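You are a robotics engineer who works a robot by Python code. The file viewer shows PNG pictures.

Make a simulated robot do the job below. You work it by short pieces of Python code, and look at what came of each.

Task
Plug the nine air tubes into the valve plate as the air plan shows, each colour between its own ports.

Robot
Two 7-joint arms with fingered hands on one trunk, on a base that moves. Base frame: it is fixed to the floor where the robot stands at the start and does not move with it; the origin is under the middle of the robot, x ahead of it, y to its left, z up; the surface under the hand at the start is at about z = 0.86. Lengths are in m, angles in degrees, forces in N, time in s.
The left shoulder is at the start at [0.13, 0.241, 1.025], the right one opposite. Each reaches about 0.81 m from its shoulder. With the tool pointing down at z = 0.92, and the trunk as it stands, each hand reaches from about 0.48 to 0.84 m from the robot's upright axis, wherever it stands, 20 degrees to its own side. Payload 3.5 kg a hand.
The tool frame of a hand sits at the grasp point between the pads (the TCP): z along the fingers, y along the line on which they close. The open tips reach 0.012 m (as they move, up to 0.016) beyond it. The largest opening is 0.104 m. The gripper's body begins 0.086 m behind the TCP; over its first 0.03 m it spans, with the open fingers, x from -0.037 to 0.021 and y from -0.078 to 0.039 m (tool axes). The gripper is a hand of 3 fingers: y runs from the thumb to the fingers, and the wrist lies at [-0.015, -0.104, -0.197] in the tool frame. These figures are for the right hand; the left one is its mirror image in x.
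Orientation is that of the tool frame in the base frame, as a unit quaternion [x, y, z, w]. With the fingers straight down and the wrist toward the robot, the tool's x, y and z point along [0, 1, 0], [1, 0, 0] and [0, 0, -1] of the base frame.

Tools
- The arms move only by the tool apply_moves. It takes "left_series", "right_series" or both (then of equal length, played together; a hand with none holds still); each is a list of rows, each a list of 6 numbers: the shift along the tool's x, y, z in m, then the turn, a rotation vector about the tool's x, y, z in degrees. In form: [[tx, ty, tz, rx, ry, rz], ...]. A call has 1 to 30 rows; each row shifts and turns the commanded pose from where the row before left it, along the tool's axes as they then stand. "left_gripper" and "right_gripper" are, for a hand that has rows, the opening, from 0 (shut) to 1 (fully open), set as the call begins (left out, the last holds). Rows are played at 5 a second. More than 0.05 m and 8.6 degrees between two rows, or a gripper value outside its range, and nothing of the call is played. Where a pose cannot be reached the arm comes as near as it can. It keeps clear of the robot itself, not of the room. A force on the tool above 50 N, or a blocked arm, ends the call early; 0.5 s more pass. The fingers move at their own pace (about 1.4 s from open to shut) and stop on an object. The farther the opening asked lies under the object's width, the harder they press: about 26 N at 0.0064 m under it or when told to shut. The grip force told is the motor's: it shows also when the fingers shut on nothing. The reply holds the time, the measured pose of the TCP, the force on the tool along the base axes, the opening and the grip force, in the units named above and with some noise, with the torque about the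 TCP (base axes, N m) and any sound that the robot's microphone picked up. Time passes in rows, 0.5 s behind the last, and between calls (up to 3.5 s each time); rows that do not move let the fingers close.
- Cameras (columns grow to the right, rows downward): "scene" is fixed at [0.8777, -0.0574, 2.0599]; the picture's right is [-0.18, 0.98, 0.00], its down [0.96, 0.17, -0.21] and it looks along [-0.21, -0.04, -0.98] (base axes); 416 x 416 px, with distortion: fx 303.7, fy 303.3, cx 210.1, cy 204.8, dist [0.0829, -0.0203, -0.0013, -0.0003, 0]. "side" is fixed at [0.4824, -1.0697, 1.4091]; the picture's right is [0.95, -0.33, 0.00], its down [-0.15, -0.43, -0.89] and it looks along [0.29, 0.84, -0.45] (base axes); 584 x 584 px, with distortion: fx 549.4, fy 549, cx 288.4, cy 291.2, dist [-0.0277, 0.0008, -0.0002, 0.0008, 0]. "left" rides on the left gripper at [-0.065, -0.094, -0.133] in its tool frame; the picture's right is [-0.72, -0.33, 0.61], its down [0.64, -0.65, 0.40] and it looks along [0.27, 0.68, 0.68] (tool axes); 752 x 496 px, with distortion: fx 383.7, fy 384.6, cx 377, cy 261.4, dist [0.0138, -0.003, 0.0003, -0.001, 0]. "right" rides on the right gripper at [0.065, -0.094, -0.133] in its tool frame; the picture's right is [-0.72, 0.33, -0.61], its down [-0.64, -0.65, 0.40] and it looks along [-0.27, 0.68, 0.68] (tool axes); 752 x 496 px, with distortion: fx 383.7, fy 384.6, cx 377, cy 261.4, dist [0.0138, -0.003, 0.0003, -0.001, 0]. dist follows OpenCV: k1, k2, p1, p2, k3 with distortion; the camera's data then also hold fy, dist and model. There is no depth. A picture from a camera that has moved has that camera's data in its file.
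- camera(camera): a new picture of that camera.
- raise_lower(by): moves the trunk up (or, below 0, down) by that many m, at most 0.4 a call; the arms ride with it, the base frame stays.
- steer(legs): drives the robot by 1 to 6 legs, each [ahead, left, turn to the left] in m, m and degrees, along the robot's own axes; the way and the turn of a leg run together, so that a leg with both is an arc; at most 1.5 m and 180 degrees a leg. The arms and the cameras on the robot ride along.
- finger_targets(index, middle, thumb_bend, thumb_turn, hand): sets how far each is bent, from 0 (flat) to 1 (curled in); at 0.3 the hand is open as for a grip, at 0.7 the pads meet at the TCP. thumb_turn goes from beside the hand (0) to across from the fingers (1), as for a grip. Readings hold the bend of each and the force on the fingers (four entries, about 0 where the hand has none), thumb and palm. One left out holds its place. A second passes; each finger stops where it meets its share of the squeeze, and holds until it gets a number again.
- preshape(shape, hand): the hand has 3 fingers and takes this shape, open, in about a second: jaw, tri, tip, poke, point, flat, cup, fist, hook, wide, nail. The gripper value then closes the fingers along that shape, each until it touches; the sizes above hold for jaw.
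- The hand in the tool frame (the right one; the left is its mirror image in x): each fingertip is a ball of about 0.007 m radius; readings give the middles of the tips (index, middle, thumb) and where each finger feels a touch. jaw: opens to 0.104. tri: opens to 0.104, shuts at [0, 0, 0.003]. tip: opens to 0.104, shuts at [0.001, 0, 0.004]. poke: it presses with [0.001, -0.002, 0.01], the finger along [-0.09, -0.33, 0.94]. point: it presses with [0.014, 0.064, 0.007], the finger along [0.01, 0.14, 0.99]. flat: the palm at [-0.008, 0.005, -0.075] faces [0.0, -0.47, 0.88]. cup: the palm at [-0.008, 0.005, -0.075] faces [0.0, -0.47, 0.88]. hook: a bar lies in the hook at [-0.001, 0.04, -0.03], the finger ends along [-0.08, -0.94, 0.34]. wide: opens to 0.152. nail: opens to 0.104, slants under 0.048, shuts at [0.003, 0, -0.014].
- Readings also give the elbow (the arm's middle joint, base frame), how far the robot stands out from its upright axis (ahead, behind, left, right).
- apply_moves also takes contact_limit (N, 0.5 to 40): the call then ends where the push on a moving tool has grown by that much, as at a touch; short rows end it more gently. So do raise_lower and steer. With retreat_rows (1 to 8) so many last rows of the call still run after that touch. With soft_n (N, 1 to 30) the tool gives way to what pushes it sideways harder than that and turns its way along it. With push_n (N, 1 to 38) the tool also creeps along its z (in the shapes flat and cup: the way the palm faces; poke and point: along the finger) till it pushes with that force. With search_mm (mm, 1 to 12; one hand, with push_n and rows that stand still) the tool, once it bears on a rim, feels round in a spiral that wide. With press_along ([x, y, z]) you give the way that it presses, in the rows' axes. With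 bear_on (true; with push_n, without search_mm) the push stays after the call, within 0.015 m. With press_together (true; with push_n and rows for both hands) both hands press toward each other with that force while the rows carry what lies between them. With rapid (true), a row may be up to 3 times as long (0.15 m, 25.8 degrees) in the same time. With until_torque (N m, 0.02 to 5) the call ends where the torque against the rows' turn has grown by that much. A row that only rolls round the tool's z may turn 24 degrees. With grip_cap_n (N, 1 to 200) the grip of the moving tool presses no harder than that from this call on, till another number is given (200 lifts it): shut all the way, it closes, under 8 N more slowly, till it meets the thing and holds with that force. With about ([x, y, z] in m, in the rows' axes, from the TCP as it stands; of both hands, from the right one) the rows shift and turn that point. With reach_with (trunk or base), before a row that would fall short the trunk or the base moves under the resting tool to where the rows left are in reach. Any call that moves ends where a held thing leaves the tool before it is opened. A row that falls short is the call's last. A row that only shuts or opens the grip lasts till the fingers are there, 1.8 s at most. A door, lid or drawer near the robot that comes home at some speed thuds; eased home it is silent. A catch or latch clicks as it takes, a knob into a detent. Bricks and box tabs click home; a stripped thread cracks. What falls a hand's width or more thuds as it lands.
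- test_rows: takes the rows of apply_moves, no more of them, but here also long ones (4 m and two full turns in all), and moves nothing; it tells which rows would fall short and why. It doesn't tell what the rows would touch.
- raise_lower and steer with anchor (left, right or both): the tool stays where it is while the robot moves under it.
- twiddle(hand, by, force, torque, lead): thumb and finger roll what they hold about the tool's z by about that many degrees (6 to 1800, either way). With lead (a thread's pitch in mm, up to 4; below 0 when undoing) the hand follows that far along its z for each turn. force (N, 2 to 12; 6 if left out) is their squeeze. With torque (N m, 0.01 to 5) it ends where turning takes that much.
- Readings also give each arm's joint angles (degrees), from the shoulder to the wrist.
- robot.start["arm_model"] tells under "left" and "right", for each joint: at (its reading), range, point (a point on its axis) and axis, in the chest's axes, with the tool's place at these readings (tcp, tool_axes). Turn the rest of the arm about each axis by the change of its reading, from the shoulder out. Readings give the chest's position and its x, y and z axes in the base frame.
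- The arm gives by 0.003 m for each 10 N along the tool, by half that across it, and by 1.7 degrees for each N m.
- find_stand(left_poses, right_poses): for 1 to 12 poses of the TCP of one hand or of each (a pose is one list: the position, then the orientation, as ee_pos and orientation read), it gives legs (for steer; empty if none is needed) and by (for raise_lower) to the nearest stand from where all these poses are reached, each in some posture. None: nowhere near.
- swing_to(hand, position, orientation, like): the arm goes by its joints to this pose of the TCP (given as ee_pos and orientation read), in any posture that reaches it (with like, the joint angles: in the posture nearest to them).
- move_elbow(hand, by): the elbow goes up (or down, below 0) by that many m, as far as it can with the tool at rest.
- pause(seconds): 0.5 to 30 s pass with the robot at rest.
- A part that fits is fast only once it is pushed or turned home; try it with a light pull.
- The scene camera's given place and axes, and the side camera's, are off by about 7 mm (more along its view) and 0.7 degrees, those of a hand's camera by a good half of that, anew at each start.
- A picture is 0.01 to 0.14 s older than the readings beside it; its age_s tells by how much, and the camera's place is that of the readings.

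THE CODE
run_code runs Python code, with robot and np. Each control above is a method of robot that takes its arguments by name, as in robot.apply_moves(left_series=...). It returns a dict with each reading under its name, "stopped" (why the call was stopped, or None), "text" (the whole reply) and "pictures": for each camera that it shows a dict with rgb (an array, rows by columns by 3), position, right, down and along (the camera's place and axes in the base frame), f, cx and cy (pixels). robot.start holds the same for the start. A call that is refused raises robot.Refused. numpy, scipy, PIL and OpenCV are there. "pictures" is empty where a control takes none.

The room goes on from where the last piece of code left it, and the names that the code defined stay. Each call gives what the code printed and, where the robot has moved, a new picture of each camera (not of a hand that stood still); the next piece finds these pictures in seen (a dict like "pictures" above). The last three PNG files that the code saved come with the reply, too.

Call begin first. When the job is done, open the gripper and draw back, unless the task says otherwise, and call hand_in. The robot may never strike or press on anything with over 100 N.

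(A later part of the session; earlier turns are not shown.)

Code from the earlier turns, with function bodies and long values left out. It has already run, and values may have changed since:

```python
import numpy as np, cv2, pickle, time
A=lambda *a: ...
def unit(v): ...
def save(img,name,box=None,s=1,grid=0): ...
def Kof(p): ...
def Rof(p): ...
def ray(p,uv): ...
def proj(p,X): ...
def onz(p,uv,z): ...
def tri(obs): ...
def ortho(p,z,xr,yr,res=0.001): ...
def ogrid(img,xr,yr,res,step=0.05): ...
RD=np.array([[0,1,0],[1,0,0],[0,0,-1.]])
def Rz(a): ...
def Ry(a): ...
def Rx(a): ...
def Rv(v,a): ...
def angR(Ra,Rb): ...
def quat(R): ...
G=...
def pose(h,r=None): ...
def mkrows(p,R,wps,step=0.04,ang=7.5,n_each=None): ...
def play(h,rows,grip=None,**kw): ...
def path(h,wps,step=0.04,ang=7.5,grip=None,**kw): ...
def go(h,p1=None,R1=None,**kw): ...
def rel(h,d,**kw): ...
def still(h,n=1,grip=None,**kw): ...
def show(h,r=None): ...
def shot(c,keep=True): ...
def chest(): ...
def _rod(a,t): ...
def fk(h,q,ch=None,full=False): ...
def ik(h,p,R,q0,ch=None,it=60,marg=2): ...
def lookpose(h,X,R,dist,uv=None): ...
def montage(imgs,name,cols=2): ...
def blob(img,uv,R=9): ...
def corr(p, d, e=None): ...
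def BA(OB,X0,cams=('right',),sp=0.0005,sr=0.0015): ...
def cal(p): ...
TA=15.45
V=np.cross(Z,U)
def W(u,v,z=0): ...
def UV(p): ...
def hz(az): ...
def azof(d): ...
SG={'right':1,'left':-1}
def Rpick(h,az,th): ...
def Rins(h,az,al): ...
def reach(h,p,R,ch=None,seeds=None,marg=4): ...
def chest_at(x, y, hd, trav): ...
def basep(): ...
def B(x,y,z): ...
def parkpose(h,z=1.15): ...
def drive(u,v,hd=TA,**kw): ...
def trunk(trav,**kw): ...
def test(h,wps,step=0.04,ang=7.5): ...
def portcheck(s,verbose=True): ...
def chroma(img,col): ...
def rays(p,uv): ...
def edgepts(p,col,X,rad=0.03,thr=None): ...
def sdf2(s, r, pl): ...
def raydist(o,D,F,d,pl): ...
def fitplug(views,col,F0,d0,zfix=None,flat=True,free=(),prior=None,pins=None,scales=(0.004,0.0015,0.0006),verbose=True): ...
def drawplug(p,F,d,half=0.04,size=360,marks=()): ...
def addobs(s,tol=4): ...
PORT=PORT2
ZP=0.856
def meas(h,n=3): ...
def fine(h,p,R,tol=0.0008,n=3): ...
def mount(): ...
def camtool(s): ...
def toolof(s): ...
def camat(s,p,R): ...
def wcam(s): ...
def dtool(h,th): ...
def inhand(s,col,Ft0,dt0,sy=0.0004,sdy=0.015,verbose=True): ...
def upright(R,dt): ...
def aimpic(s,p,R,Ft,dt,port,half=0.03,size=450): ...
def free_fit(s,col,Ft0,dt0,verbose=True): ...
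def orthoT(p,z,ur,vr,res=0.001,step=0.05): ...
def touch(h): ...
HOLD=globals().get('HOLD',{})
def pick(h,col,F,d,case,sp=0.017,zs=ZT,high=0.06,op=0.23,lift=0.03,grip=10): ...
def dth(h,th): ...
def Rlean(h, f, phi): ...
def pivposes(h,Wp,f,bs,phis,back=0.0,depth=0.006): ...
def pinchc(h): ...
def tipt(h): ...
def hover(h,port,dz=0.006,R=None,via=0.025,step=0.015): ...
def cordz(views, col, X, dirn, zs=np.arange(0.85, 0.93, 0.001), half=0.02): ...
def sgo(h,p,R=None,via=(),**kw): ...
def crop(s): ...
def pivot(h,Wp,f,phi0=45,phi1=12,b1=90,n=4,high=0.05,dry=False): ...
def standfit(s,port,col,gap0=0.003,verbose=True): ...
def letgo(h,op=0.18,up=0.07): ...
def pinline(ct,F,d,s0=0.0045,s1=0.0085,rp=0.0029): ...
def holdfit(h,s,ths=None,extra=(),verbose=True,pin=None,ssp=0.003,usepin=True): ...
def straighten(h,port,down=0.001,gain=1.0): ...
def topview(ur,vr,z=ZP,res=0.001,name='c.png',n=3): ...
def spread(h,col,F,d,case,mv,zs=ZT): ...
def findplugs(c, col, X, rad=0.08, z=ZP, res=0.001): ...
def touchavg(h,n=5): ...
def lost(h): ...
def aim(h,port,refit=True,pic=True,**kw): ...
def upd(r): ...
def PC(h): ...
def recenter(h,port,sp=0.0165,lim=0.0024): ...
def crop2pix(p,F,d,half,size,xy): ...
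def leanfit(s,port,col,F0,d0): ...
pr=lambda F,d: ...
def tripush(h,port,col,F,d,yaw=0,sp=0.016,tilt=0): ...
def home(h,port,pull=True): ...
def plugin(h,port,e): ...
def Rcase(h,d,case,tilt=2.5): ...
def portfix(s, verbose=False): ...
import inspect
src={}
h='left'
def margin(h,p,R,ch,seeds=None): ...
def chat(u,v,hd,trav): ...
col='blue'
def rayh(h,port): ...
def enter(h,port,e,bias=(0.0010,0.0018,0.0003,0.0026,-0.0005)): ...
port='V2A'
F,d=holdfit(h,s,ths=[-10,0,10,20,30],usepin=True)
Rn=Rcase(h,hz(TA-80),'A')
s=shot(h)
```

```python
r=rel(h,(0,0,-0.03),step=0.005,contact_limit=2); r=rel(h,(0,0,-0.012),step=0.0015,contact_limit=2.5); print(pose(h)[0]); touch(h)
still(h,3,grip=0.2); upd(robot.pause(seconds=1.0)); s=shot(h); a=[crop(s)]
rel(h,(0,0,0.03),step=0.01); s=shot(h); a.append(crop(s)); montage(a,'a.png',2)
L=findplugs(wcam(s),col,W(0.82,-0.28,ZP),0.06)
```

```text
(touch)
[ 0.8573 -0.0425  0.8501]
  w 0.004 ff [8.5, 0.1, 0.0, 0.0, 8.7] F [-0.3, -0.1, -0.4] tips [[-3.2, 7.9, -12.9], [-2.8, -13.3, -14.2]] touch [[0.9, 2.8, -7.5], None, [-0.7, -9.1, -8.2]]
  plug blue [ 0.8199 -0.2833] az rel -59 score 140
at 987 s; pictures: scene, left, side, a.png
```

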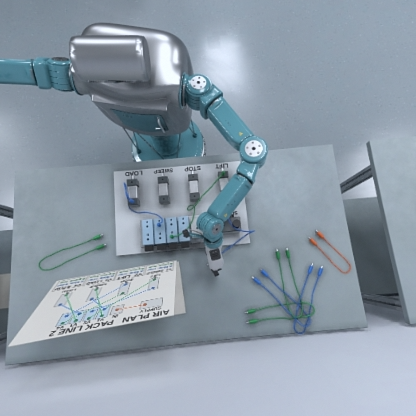

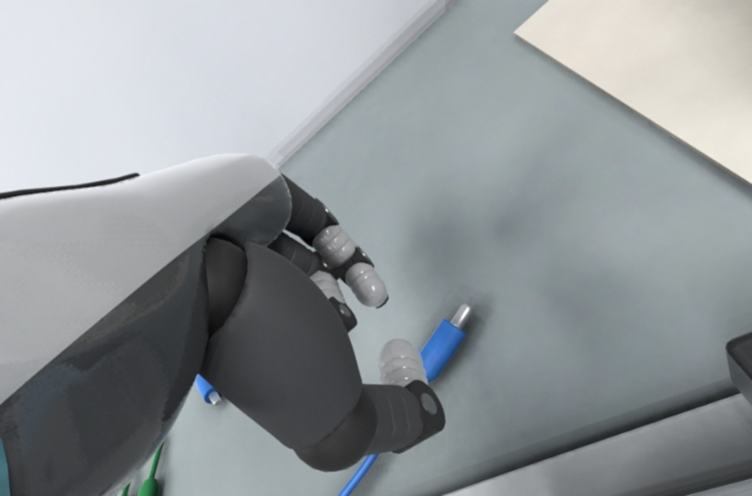

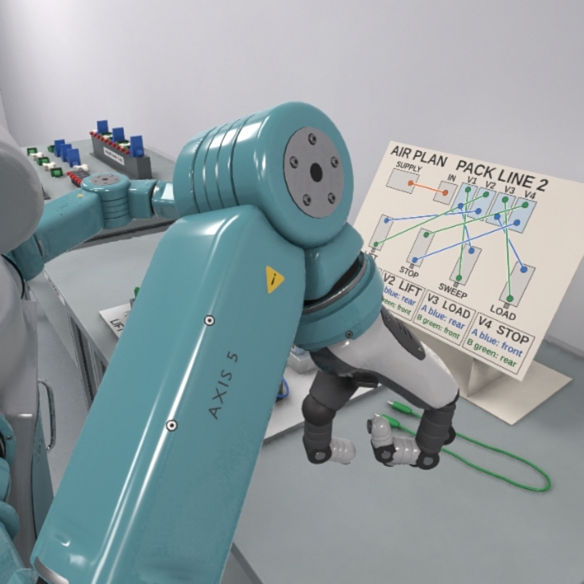

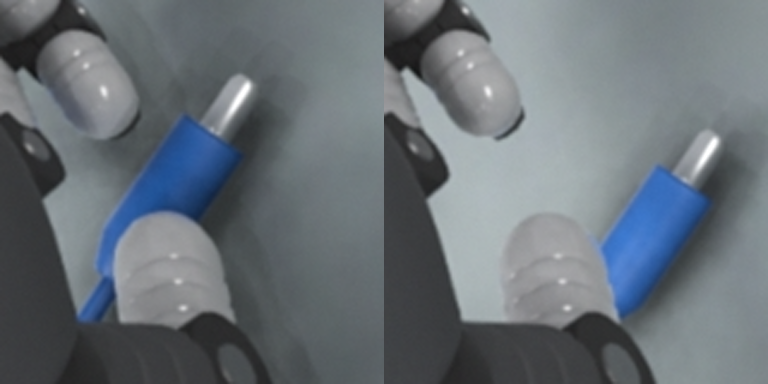

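```python
open('lib27.py','w').write('''
def tmid(h,n=2):
    T=[]
    for i in range(n):
        r=still(h,1); t=r.get(h+'_touch')
        if t and t[0] and t[2]: T.append((A(t[0])+A(t[2]))/2)
    return np.mean(T,0) if T else A(0,0,0)
def pivot(h,Wp,f,phi0=45,phi1=18,b1=86,n=5,high=0.05,dry=False,zmax=-0.0100):
    H=HOLD[h]; b0=phi0+min(H['th'],60); bs=np.linspace(b0,b1,n+1); phs=np.linspace(phi0,phi1,n+1)
    ps=pivposes(h,Wp,f,bs,phs); p0,R0=pivposes(h,Wp,f,[b0],[phi0],back=0.007)[0]
    wp=[(p0+A(0,0,high),R0),(p0,R0)]; t=test(h,wp+ps)
    if 'every row' not in t: print(t[:900]); raise RuntimeError('reach')
    if dry: return
    path(h,wp[:1],step=0.025,ang=6); r=path(h,wp[1:],step=0.006,contact_limit=4); still(h,1); a=[crop(shot(h))]
    if r['stopped']: montage(a,'b.png',4); touch(h); raise RuntimeError('bump')
    log=[]
    for k,(p,R) in enumerate(ps):
        r=path(h,[(p,R)],step=0.002,ang=3,contact_limit=5); m=tmid(h,2 if k>=3 else 1); a.append(crop(shot(h))); thc=bs[k]-phs[k]
        log.append('%.0f:x%.1f,z%.1f,g%.0f'%(thc,m[0]*1000*SG[h],m[2]*1000,G['st'][h+'_finger forces'][0]))
        if r['stopped'] or (m[2]>zmax and thc>50): break
    rel(h,-f*0.003,step=0.002); rel(h,(0,0,0.025),step=0.01); m=tmid(h,3); print('  pivot',' '.join(log),'free z%.1f'%(m[2]*1000))
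    H['th']=thc-8; s=shot(h); F,d=holdfit(h,s); a.append(drawplug(camtool(s),F,d,0.03,384)); montage([cv2.resize(x,(288,288),interpolation=cv2.INTER_AREA) for x in a[-8:]],'b.png',4)
    H['sp']=float((F-PC(h))@d)
''')
exec(open('lib27.py').read())
F,d=L[0]
pick(h,col,F,d,'A',sp=0.0150)
holdfit(h,shot(h),ths=[-10,0,10],usepin=False); print(tmid(h,3))
p,R=pose(h); Rn=Rcase(h,-V,'A')
sgo(h,W(0.74,-0.27,1.08),Rn,via=[(np.r_[p[:2],0.94],R),(W(0.79,-0.27,1.02),R)],step=0.02); touch(h)
trunk(0.23,anchor='left')
sgo(h,W(0.63,-0.31,1.12),Rn,step=0.02); touch(h)
drive(0.04,-0.52,anchor='left')
sgo(h,W(0.56,-0.39,1.04),Rn,step=0.02); touch(h)
F,d=holdfit(h,shot(h),ths=[-10,0,10],usepin=False); print(tmid(h,3))
```

```text
(touch)
  touch z 0.8446 expected 0.842
  w 0.0245 ff [0.1, 0.1, 0.0, 0.0, 0.4] F [-0.4, -0.8, 1.2] tips [[-2.9, 18.5, -14.2], [-2.0, -20.2, -15.3]] touch [None, None, [-0.4, -21.3, -7.8]]
  w 0.0078 ff [7.4, 0.1, 0.0, 0.0, 7.3] F [0.2, 0.5, 3.6] tips [[-3.7, 10.4, -14.3], [-3.6, -13.4, -16.4]] touch [[-3.6, 5.8, -13.1], None, [-2.7, -7.3, -13.5]]
  in tool F [-18.4  -1.5 -12.9] d [-1.    -0.003  0.002] pinch at 15.5 mm
  off target left 0.0046 0.2
  w 0.0069 ff [8.9, 0.1, 0.0, 0.0, 8.9] F [-0.4, -0.6, -0.2] tips [[-3.5, 8.4, -13.3], [-3.1, -12.4, -15.6]] touch [[-4.4, 4.5, -13.8], None, [-3.2, -8.3, -14.5]]
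  hold d [-1.    0.03  0.  ] th 0.3 sp 15.6 off [ 0.  -0.1  2. ] tip [-30.6  -1.4 -12.3] score 124 
[-0.0035 -0.0014 -0.0143]
  w 0.0069 ff [9.2, 0.1, 0.0, 0.0, 9.2] F [0.8, 0.2, 0.6] tips [[-3.5, 8.4, -13.3], [-1.9, -13.4, -14.5]] touch [[-3.1, 5.1, -13.5], None, [-3.0, -7.8, -14.6]]
  w 0.0069 ff [9.1, 0.0, 0.0, 0.1, 9.2] F [0.0, 1.2, -0.6] tips [[-3.5, 8.4, -13.3], [-1.9, -13.4, -14.5]] touch [[-2.8, 4.9, -14.1], None, [-2.7, -7.7, -15.1]]
base [ 0.0386 -0.5214] 15.5
  w 0.0068 ff [9.6, 0.1, 0.0, 0.1, 9.4] F [0.1, 0.3, 0.5] tips [[-5.3, 9.7, -13.4], [-3.4, -12.7, -16.5]] touch [[-5.0, 4.6, -13.8], None, [-2.8, -6.3, -15.5]]
  hold d [-1.    0.01  0.04] th 2.3 sp 16.3 off [ 0.  -0.   1.1] tip [-31.2  -1.9 -12.3] score 89 
[-0.0038 -0.0014 -0.0144]
at 1012 s; pictures: scene, right, left, side, a.png
```

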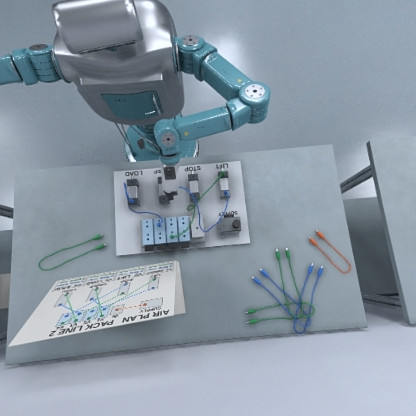

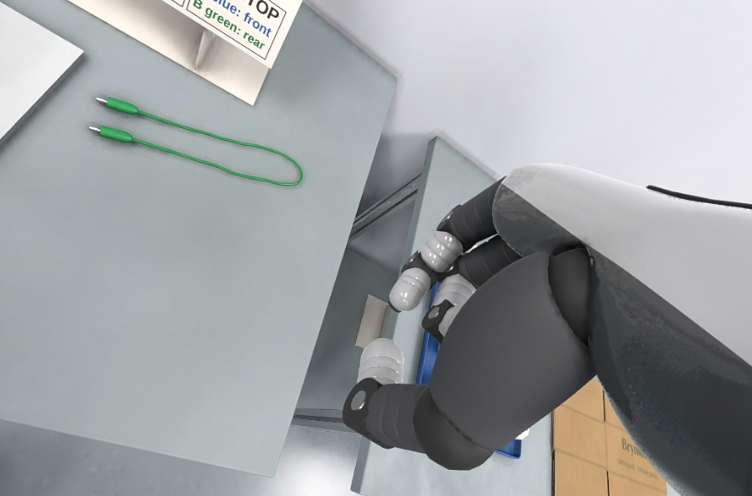

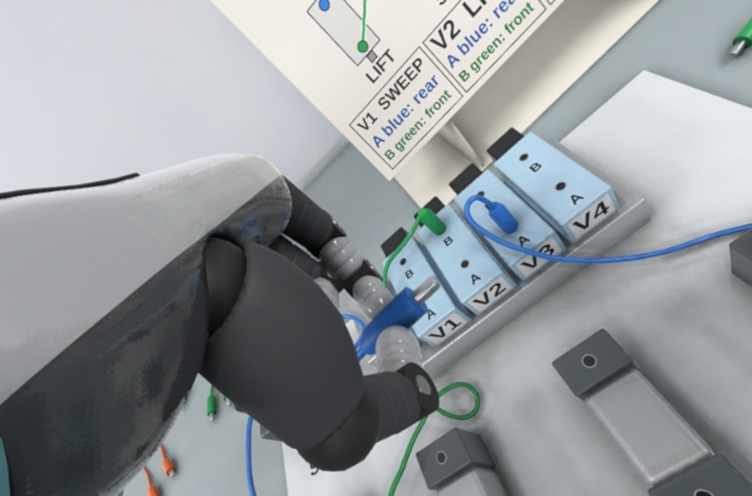

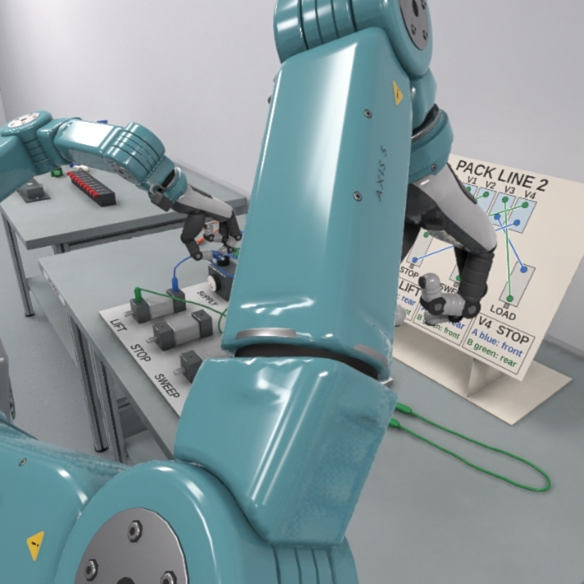

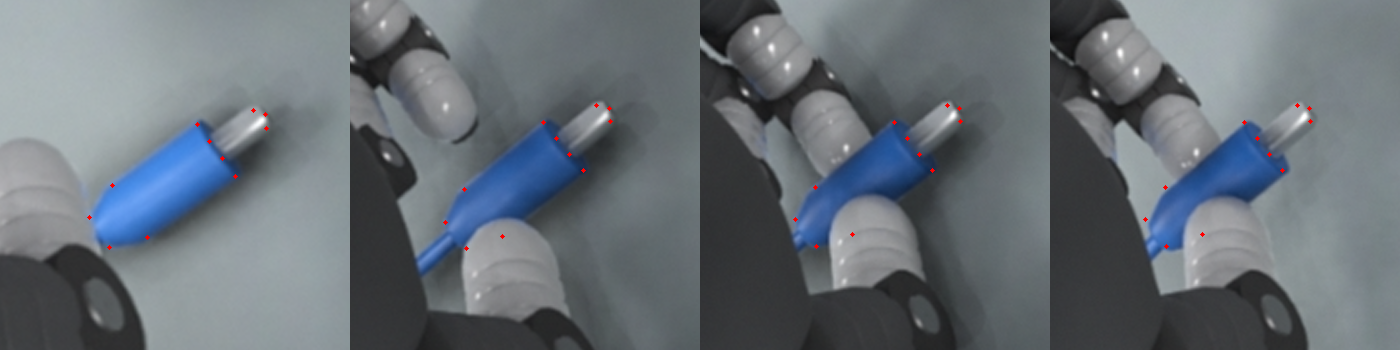

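```python
HOLD[h]['sp']=0.016
pivot(h,PORT['SWEEPr']+V*0.020,-V)
```

```text
pivot 2:x2.9,z-14.3,g10 15:x2.1,z-14.2,g9 29:x2.9,z-13.9,g9 42:x2.7,z-13.1,g9 55:x2.9,z-10.3,g10 68:x1.9,z-9.5,g11 free z-12.7
  hold d [-0.55 -0.03  0.84] th 56.7 sp 16.7 off [ 2.8 -0.5  1.8] tip [-15.9  -3.4  11.3] score 141 pin 9.0/-0.10*
at 1028 s; pictures: scene, left, side, b.png
```

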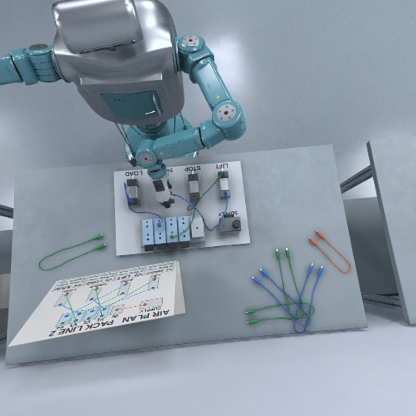

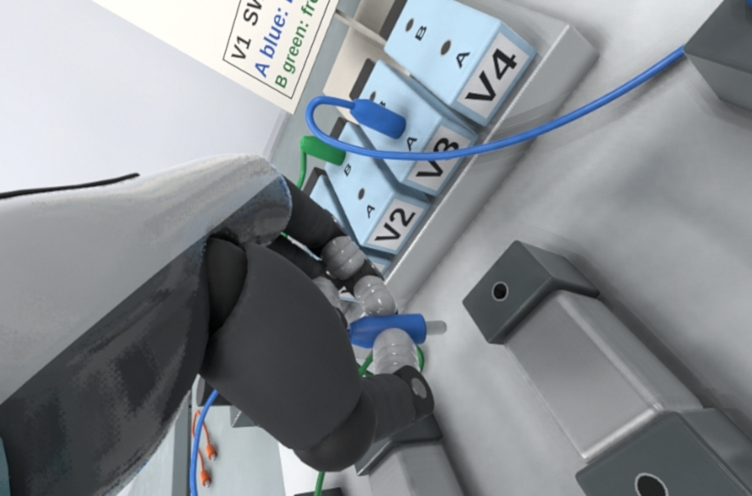

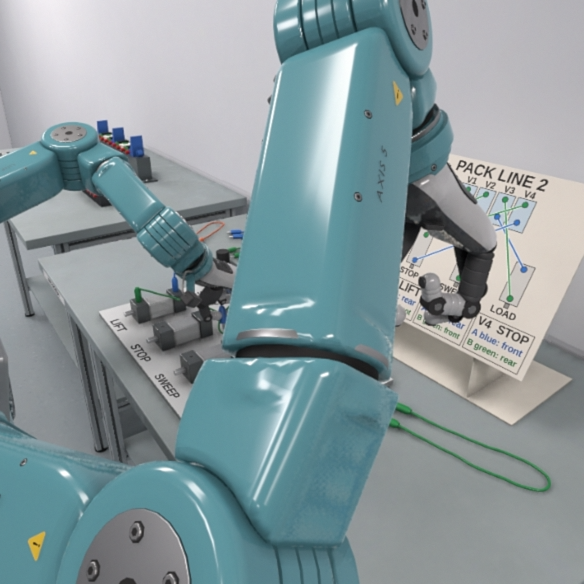

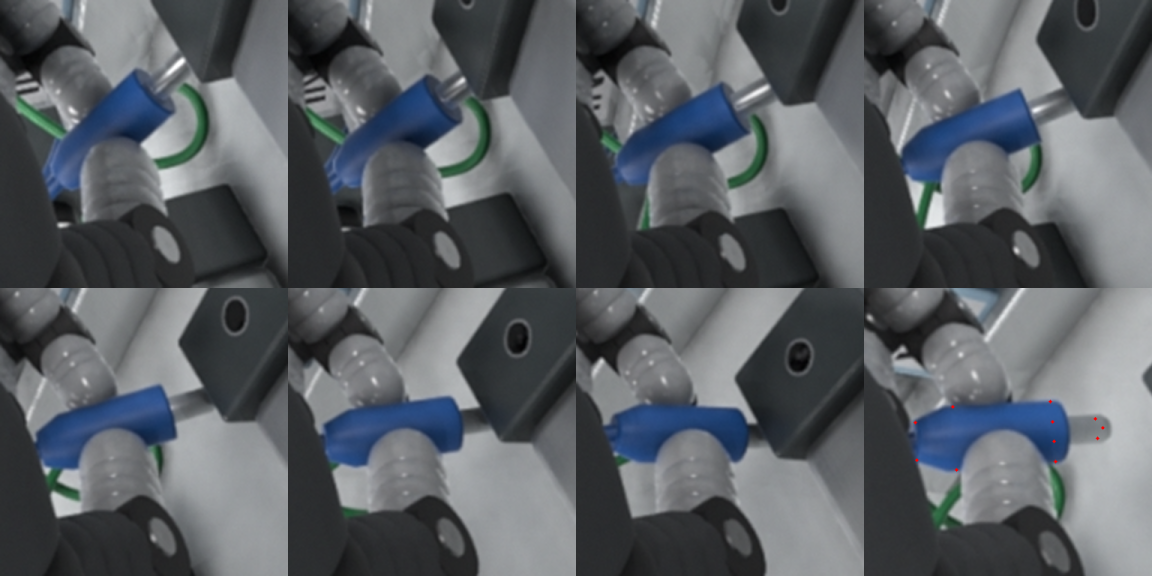

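```python
rel(h,(0,0,0.05),step=0.015)
Ry35=Rz(-35)@pose(h)[1]
hover(h,port,dz=0.012,via=0.04,R=Ry35); e=aim(h,port); print(tmid(h,3))
```

```text
tip-port [ 0.1 -3.9 13.3] lean [-0.3 -5.6] th 52 sp 17.5 off 3.6 ports 4 True Fz -1.1
[-0.0027 -0.002  -0.0131]
at 1033 s; pictures: scene, left, side, a.png
```

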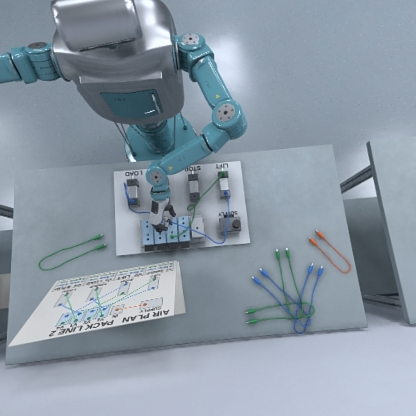

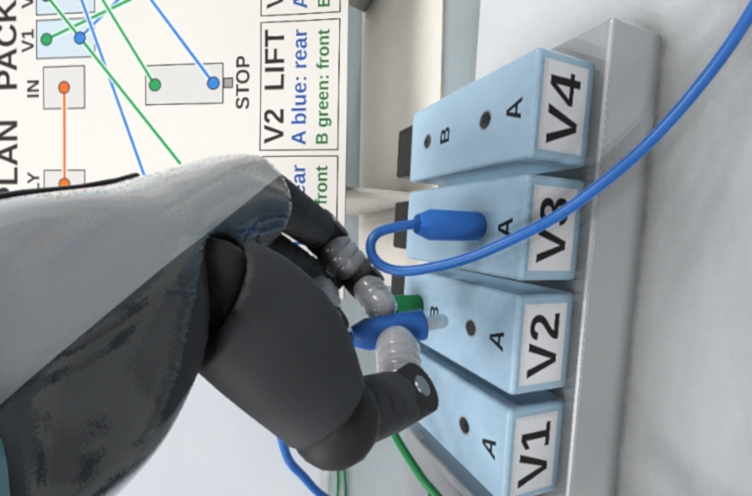

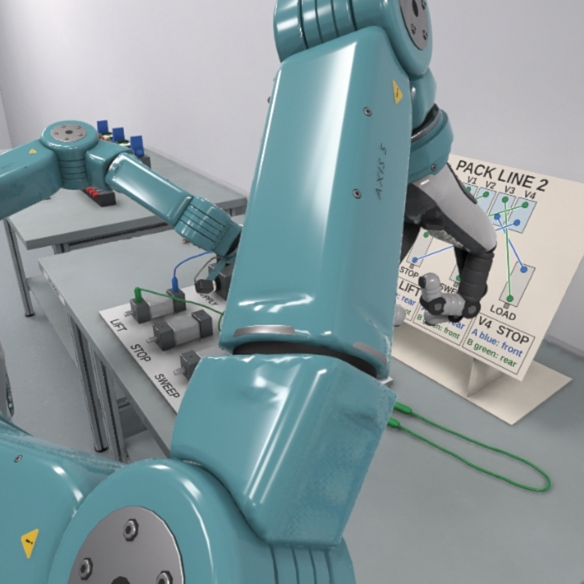

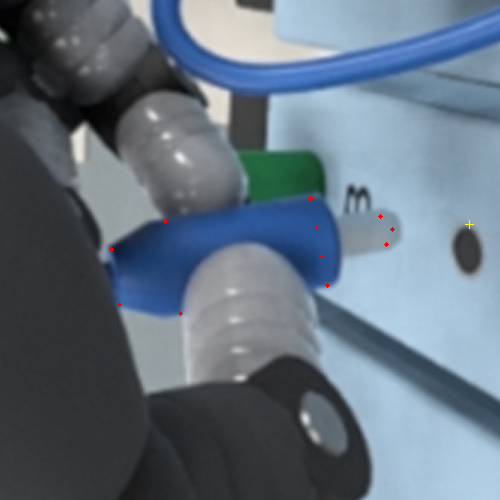

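```python
hover(h,port,dz=0.008,via=0); e=aim(h,port)
e=enter(h,port,e); print(G['bias'])
```

```text
tip-port [-0.8  0.6  8.3] lean [-1.2  0.8] th 52 sp 17.2 off 4.2 ports 4 True Fz -0.4
  tip-port [-0.5 -0.5  4.7] lean [-5.6 -0.8] th 48 sp 17.0 off 4.5 ports 4 True Fz 0.1
  tip-port [1.5 1.1 3.6] lean [-2.5  0.3] th 51 sp 17.1 off 4.3 ports 4 True Fz -0.5
  tip-port [1.4 0.1 3.4] lean [-1.3  0.7] th 52 sp 17.3 off 4.3 ports 4 True Fz 0.1
  tip-port [ 1.2  0.4 -3.8] lean [-1.4  1.4] th 52 sp 16.6 off 4.1 ports 3 False Fz 2.5
  tip-port [ 0.1  0.4 -5.6] lean [-3.3  2.3] th 52 sp 16.2 off 4.0 ports 3 False Fz 4.0
  w 0.0056 ff [11.0, 0.0, 0.1, 0.0, 9.1] F [2.0, 0.4, 3.4] tips [[-3.2, 9.2, -12.2], [-2.3, -13.4, -14.9]] touch [[-2.9, 4.6, -10.8], None, [-3.2, -8.5, -10.9]]
  tip-port [-0.3  0.6 -6. ] lean [-1.7  1.2] th 52 sp 16.1 off 3.9 ports 3 False Fz 3.4
  w 0.0056 ff [11.0, 0.0, 0.1, 0.0, 9.1] F [2.0, 0.4, 3.4] tips [[-3.2, 9.2, -12.2], [-2.3, -13.4, -14.9]] touch [[-2.9, 4.6, -10.8], None, [-3.2, -8.5, -10.9]]
[('left', 'LIFTr', np.float64(2.5), np.float64(-0.2)), ('left', 'V2A', np.float64(1.3), np.float64(-0.1))]
at 1044 s; pictures: scene, left, side, a.png
```

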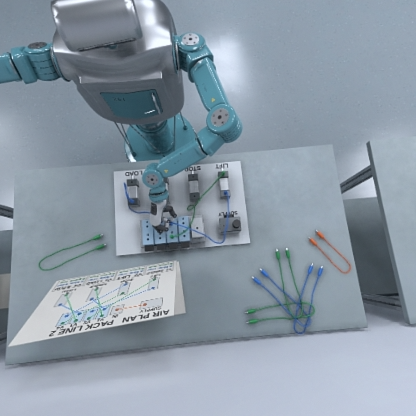

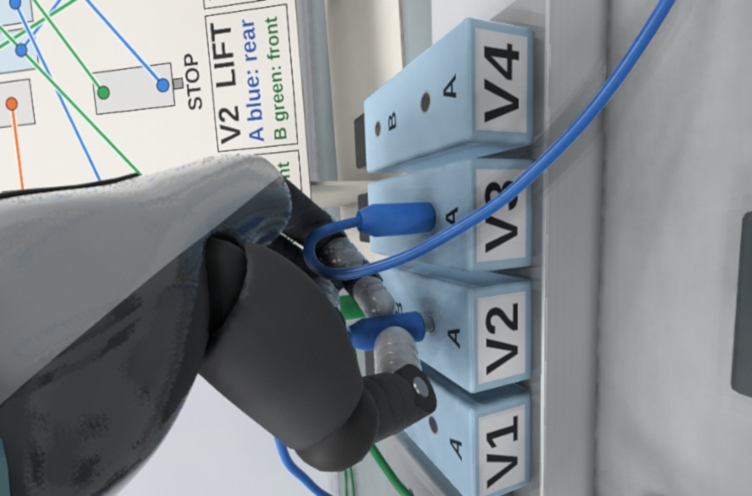

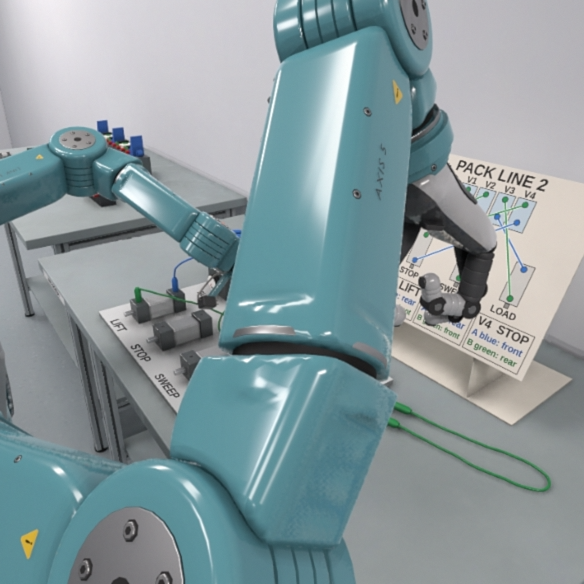

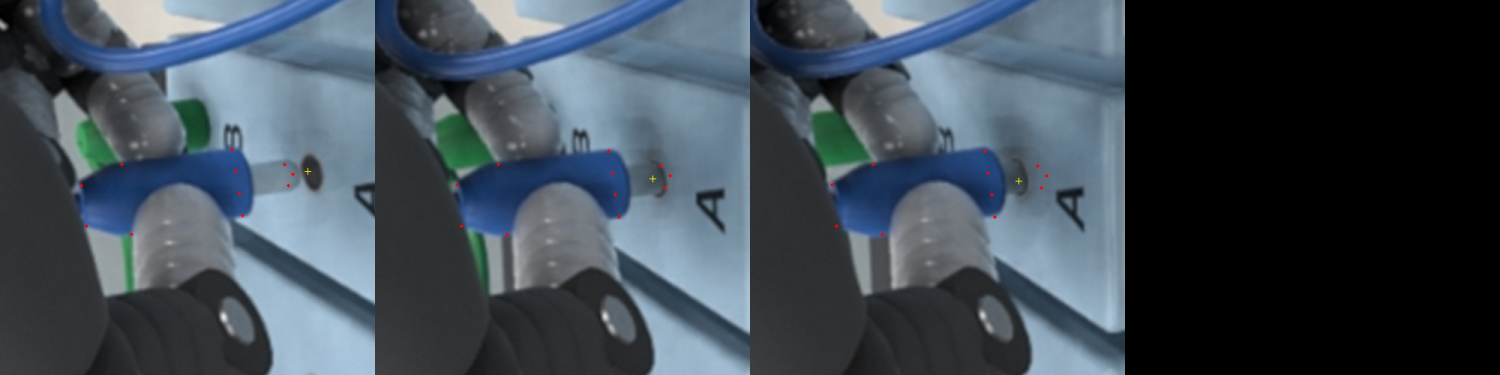

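```python
home(h,port); letgo(h)
rel(h,(0,0,0.05),step=0.02)
topview((0.4,1.1),(-0.7,0.26),name='c.png');
```

```text
>> heard: snap
  F[1.7, -0.3, 9.2] gap 4.4 lean [3. 1.] sp 16.4 off 3.9
  F[0.1, 0.3, 10.9] gap 4.0 lean [2. 2.] sp 16.2 off 4.0
  F[1.2, -0.3, 12.6] gap 3.6 lean [3. 3.] sp 15.7 off 3.9
  F[0.2, 0.1, 9.4] gap 0.0 lean [1. 1.] sp 14.8 off 3.7
  pull [-0.1, 0.0, -3.4]  standing: gap 0.4 mm xy [ 0.1 -0.1] lean [ 0.6 -1.8]
  w 0.0184 ff [0.0, 0.0, 0.0, 0.1, 0.0] F [0.2, 0.2, -0.5] tips [[-3.0, 16.4, -14.3], [-2.6, -17.2, -14.8]] touch None
at 1061 s; pictures: scene, left, side, b.png, c.png
```

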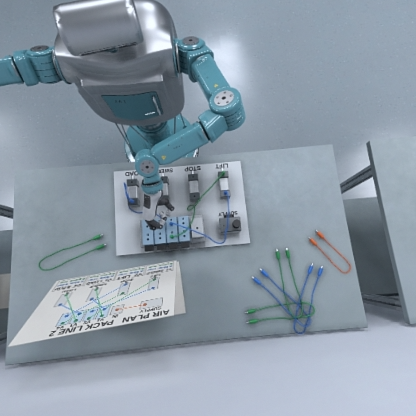

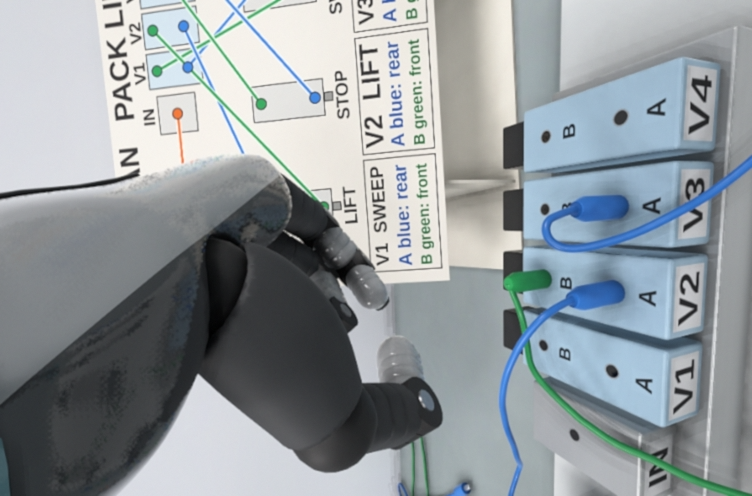

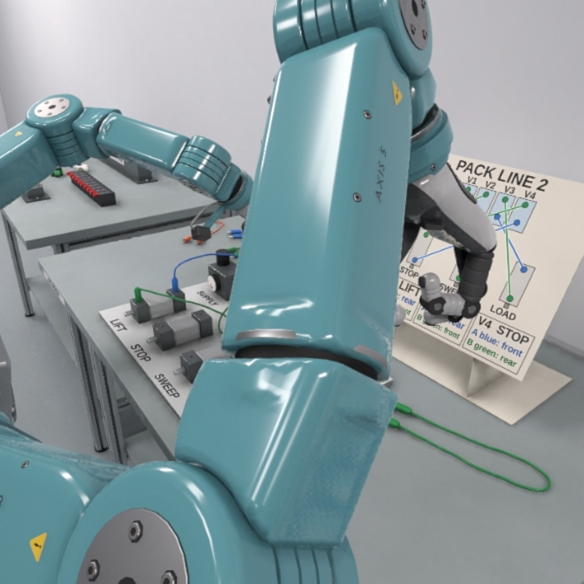

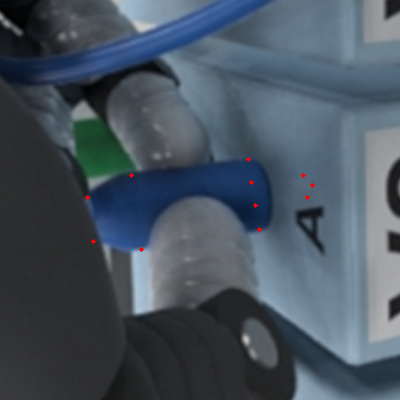

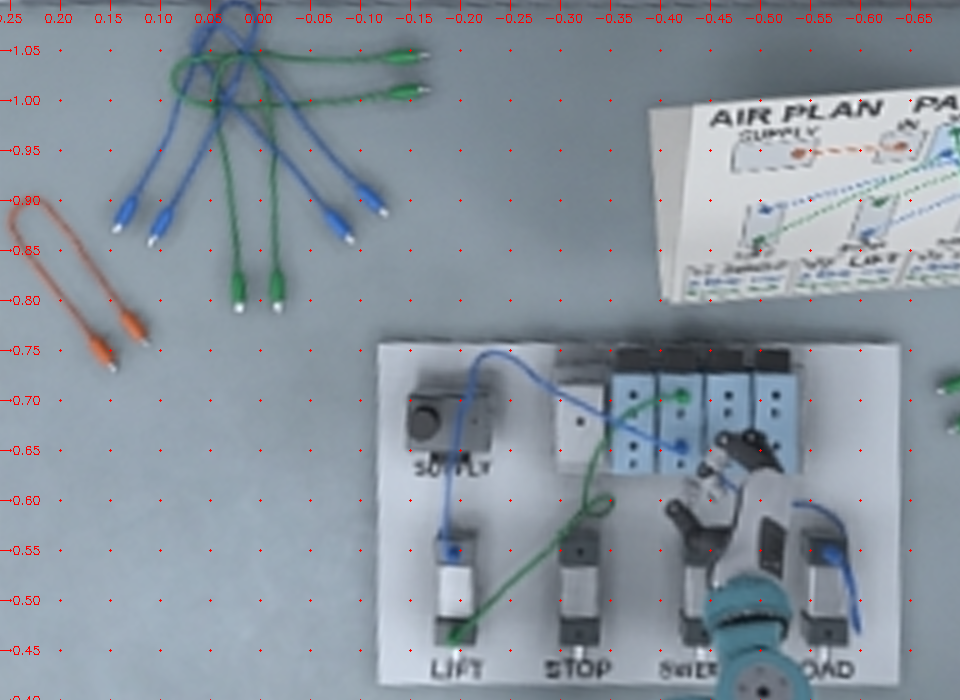

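```python
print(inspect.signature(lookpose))
t=open('lib0.py').read(); i=t.find('def lookpose'); print(t[i:i+700] if i>=0 else src.get('lookpose'))
p,R=pose(h); sgo(h,B(0.55,0.27,1.13),Rz(TA)@Ry(-5)@RD,via=[(p+A(0,0,0.04),R)],step=0.03)
sgo('right',B(0.44,-0.36,1.20),Rz(TA)@Ry(10)@RD,step=0.03)
drive(0.05,-0.22); trunk(0.19)
print(UV(pose('right')[0]),UV(pose('left')[0]))
```

```text
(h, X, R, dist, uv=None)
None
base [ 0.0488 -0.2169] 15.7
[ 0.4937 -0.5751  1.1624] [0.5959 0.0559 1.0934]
at 1068 s; pictures: scene, right, left, side
```

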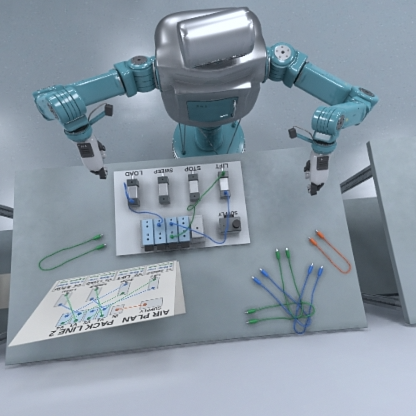

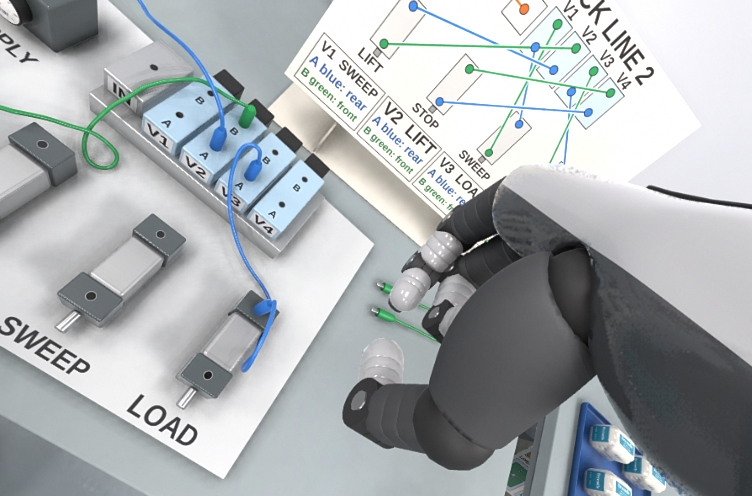

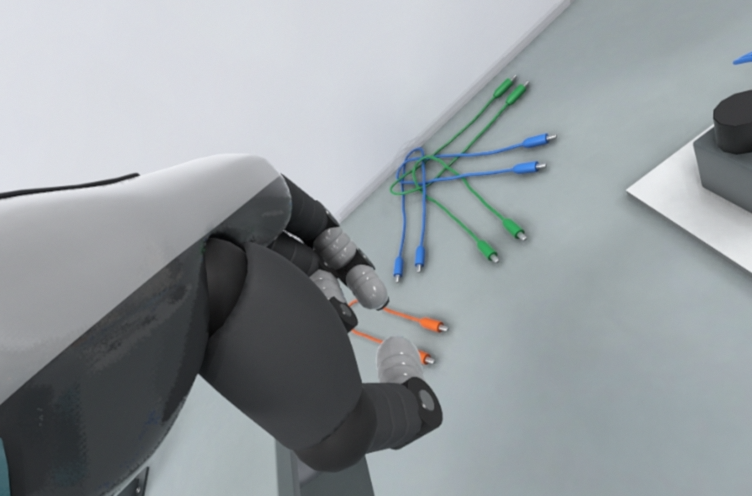

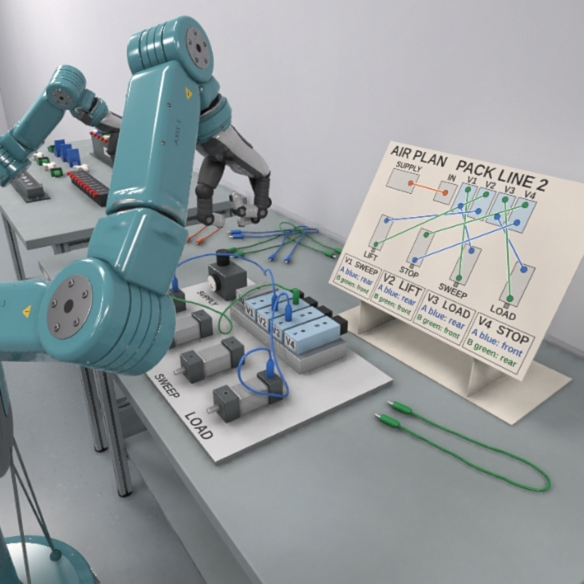

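```python
R=Rz(TA+10)@Ry(-25)@RD
sgo(h,W(0.86,0.14,1.0),R,step=0.03)
still(h,1); s=shot(h); c=wcam(s); print(UV(c['position']))
save(orthoT(c,0.856,(0.92,1.12),(-0.12,0.14),0.00025,0),'a.png')
```

```text
[0.736  0.0569 1.0802]
at 1071 s; pictures: scene, left, side, a.png
```

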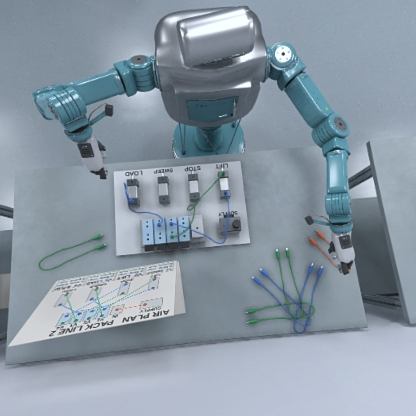

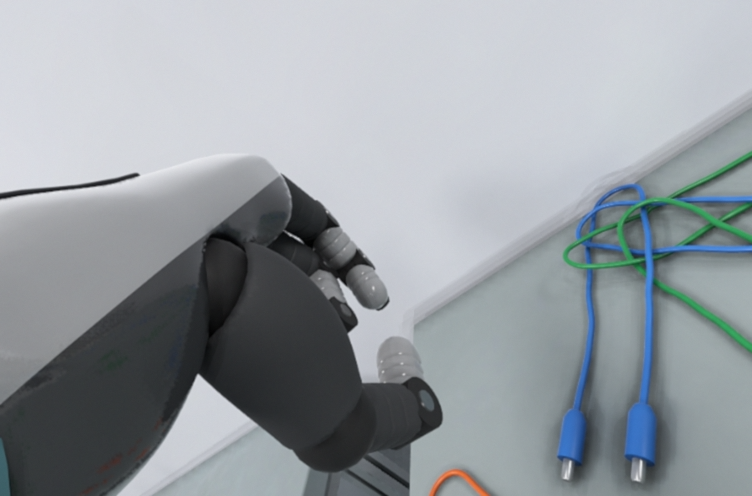

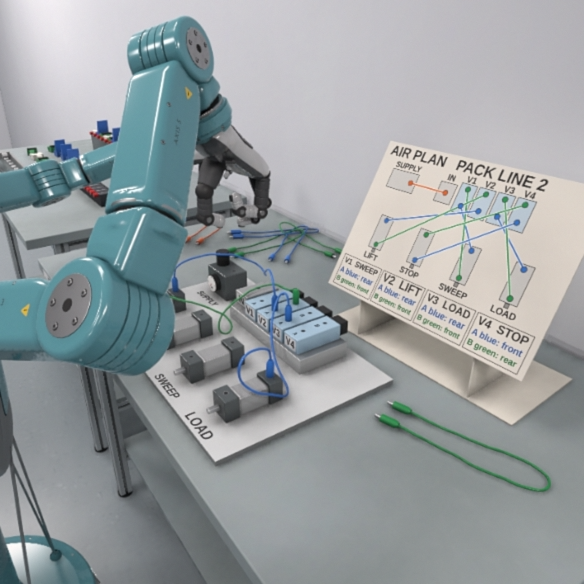

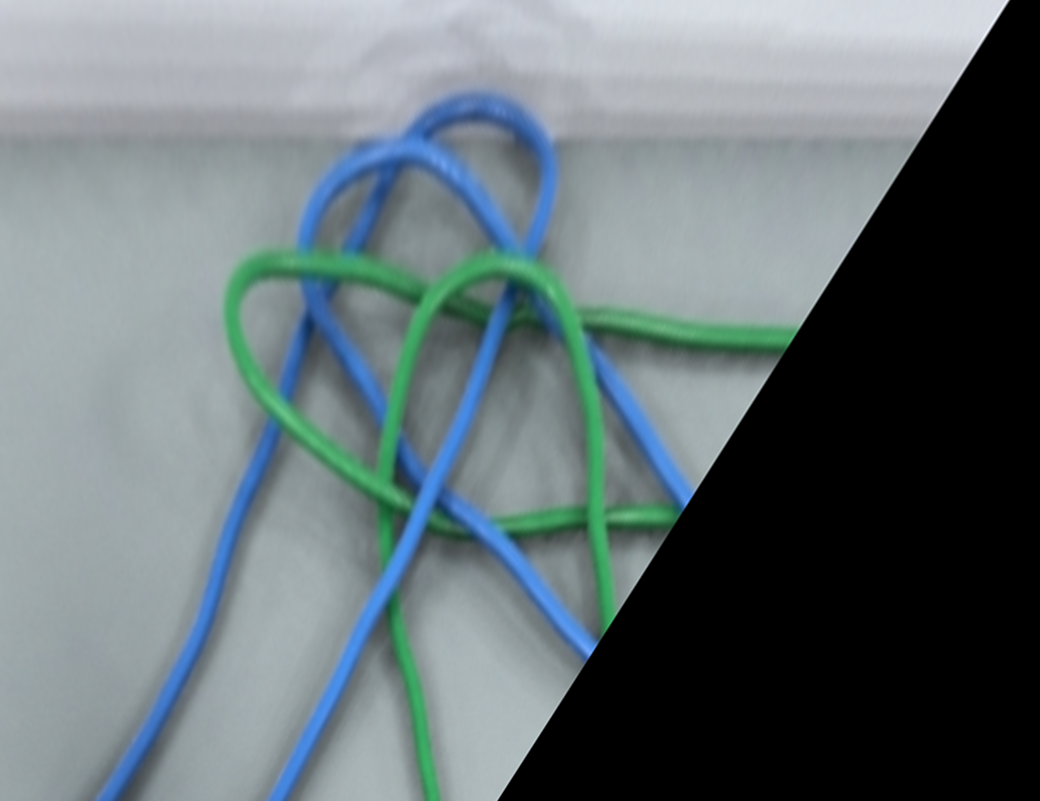

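```python
def scan(h,ps,stands):
    for st in stands:
        ch=chat(*st); out=[]
        for k,(p,R_) in ps.items():
            q,e=reach(h,p,R_,ch,marg=3); out.append('%s:%s'%(k,'q4=%d'%q[3] if e<0.001 else 'X%.0f'%(e*1000)))
        print(tuple(np.round(st,3).tolist()),' '.join(out))
Rp=Rcase('left',hz(TA+180),'A'); Rp2=Rcase('left',hz(TA-165),'A')
ps={'a':(W(0.815,-0.018,0.862),Rp),'ah':(W(0.815,-0.018,0.93),Rp),'b':(W(0.82,-0.05,0.843),Rp2),'bh':(W(0.82,-0.05,0.93),Rp2)}
scan('left',ps,[(0.075,v,TA+dh,tr) for dh in(-15,-25,-32) for v in(-0.12,-0.2) for tr in(0.1,0.17)])
```

```text
(0.075, -0.12, 0.45, 0.1) a:q4=41 ah:q4=31 b:q4=57 bh:q4=50
(0.075, -0.12, 0.45, 0.17) a:X3 ah:X4 b:q4=41 bh:q4=40
(0.075, -0.2, 0.45, 0.1) a:q4=34 ah:q4=17 b:q4=55 bh:q4=47
(0.075, -0.2, 0.45, 0.17) a:X8 ah:X9 b:q4=39 bh:q4=38
(0.075, -0.12, -9.55, 0.1) a:q4=58 ah:q4=52 b:q4=70 bh:q4=65
(0.075, -0.12, -9.55, 0.17) a:q4=46 ah:q4=45 b:q4=60 bh:q4=59
(0.075, -0.2, -9.55, 0.1) a:q4=50 ah:q4=43 b:q4=66 bh:q4=60
(0.075, -0.2, -9.55, 0.17) a:q4=38 ah:q4=36 b:q4=57 bh:q4=56
(0.075, -0.12, -16.55, 0.1) a:q4=64 ah:q4=59 b:q4=76 bh:q4=71
(0.075, -0.12, -16.55, 0.17) a:q4=56 ah:q4=55 b:q4=68 bh:q4=67
(0.075, -0.2, -16.55, 0.1) a:q4=55 ah:q4=49 b:q4=71 bh:q4=65
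(0.075, -0.2, -16.55, 0.17) a:q4=47 ah:q4=45 b:q4=63 bh:q4=62
at 1071 s; pictures: none, as the robot has not moved
```

```python
sgo(h,W(0.68,0.10,1.08),Rz(TA-20)@RD,step=0.03)
drive(0.07,-0.16,hd=TA-23); trunk(0.16); print(UV(pose('right')[0]),UV(pose('left')[0]))
col='green'; X=W(0.81,0.0,ZP)
sgo(h,X+A(0,0,0.11),Rp,step=0.03)
s=shot(h); L=findplugs(wcam(s),col,X,0.07)
F,d=min(L,key=lambda t:UV(t[0])[1]); mv=-V*0.035
spread(h,col,F,d,'A',mv)
s=shot(h); L=findplugs(wcam(s),col,F+mv*0.7,0.08)
```

```text
base [ 0.0722 -0.1636] -7.5
[ 0.3376 -0.664   1.1338] [ 0.7769 -0.1177  1.0527]
  plug green [0.7984 0.0204] az rel -176 score 140
  plug green [ 0.7995 -0.0183] az rel -176 score 128
  (touch)
  w 0.0249 ff [0.0, 0.1, 0.0, 0.0, 0.7] F [0.1, 0.0, -0.3] tips [[-0.1, 19.4, 3.9], [-0.3, -20.5, 2.2]] touch [None, None, [-4.0, -22.8, 11.2]]
  plug green [ 0.8026 -0.0473] az rel -162 score 151
at 1094 s; pictures: scene, right, left, side
```

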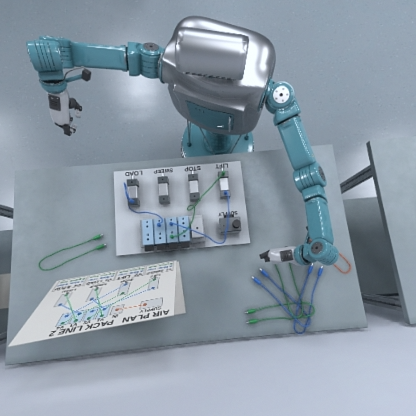

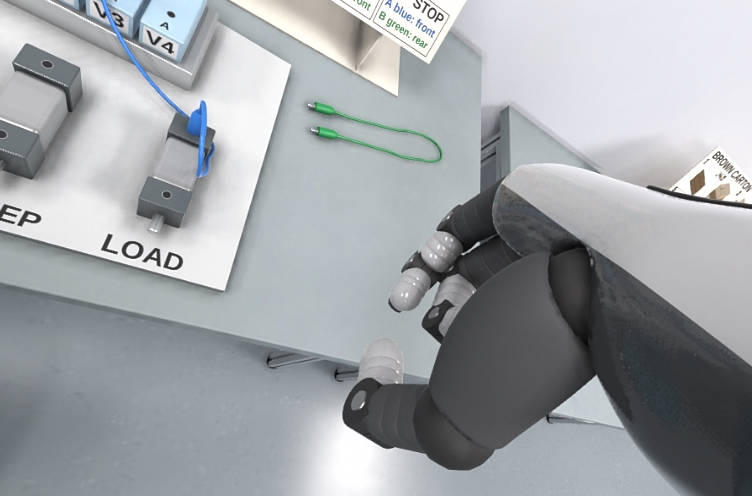

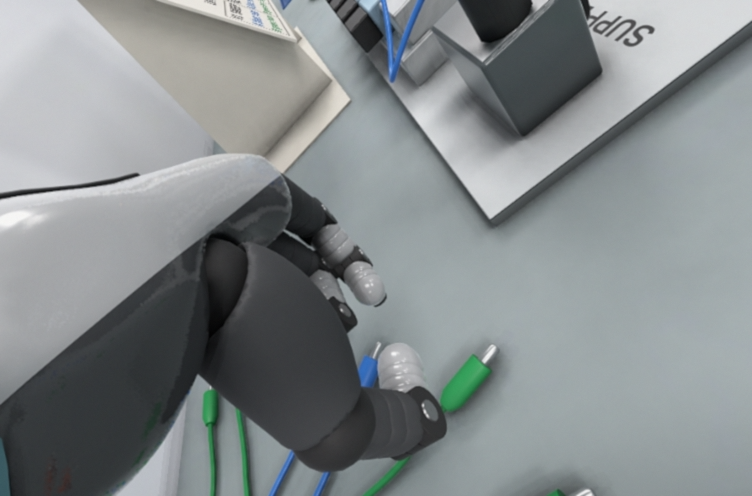

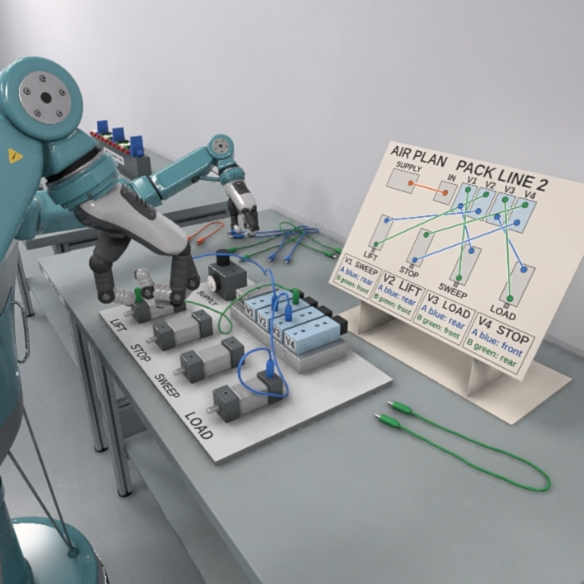

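```python
F,d=L[0]
pick(h,col,F,d,'A',sp=0.0155)
p,R=pose(h)
sgo(h,W(0.78,-0.05,0.98),R,step=0.012,contact_limit=3); touch(h)
sgo(h,W(0.70,-0.05,1.03),R,step=0.012,contact_limit=3); touch(h)
topview((0.5,1.12),(-0.3,0.28),res=0.0007,name='c.png');
```

```text
(touch)
  touch z 0.8432 expected 0.842
  w 0.0248 ff [0.0, 0.1, 0.0, 0.0, 0.4] F [-0.1, 0.1, 0.0] tips [[-2.5, 20.7, -13.7], [-1.6, -20.5, -15.0]] touch None
  w 0.0077 ff [6.2, 0.1, 0.0, 0.0, 5.3] F [1.1, 1.3, 1.9] tips [[-3.7, 10.3, -14.0], [-2.7, -12.6, -15.5]] touch [[-3.8, 6.3, -12.2], None, [-3.1, -8.1, -14.6]]
  in tool F [-19.1  -1.7 -12.5] d [-1.    -0.027 -0.002] pinch at 16.1 mm
  w 0.0063 ff [8.9, 0.1, 0.1, 0.1, 9.1] F [0.5, -0.9, 0.1] tips [[-3.4, 8.8, -12.9], [-2.7, -12.9, -15.3]] touch [[-3.1, 4.7, -13.4], None, [-3.2, -9.0, -13.0]]
  w 0.0063 ff [8.7, 0.0, 0.1, 0.0, 8.9] F [0.2, -0.5, -0.1] tips [[-4.0, 9.0, -13.5], [-2.7, -12.9, -15.3]] touch [[-3.1, 5.0, -12.5], None, [-3.0, -8.8, -12.8]]
  w 0.0063 ff [8.5, 0.0, 0.1, 0.0, 8.8] F [0.1, -1.2, -0.3] tips [[-4.0, 9.0, -13.5], [-2.7, -12.9, -15.3]] touch [[-3.2, 4.8, -11.5], None, [-3.3, -7.8, -14.0]]
at 1114 s; pictures: scene, left, side, a.png, c.png
```

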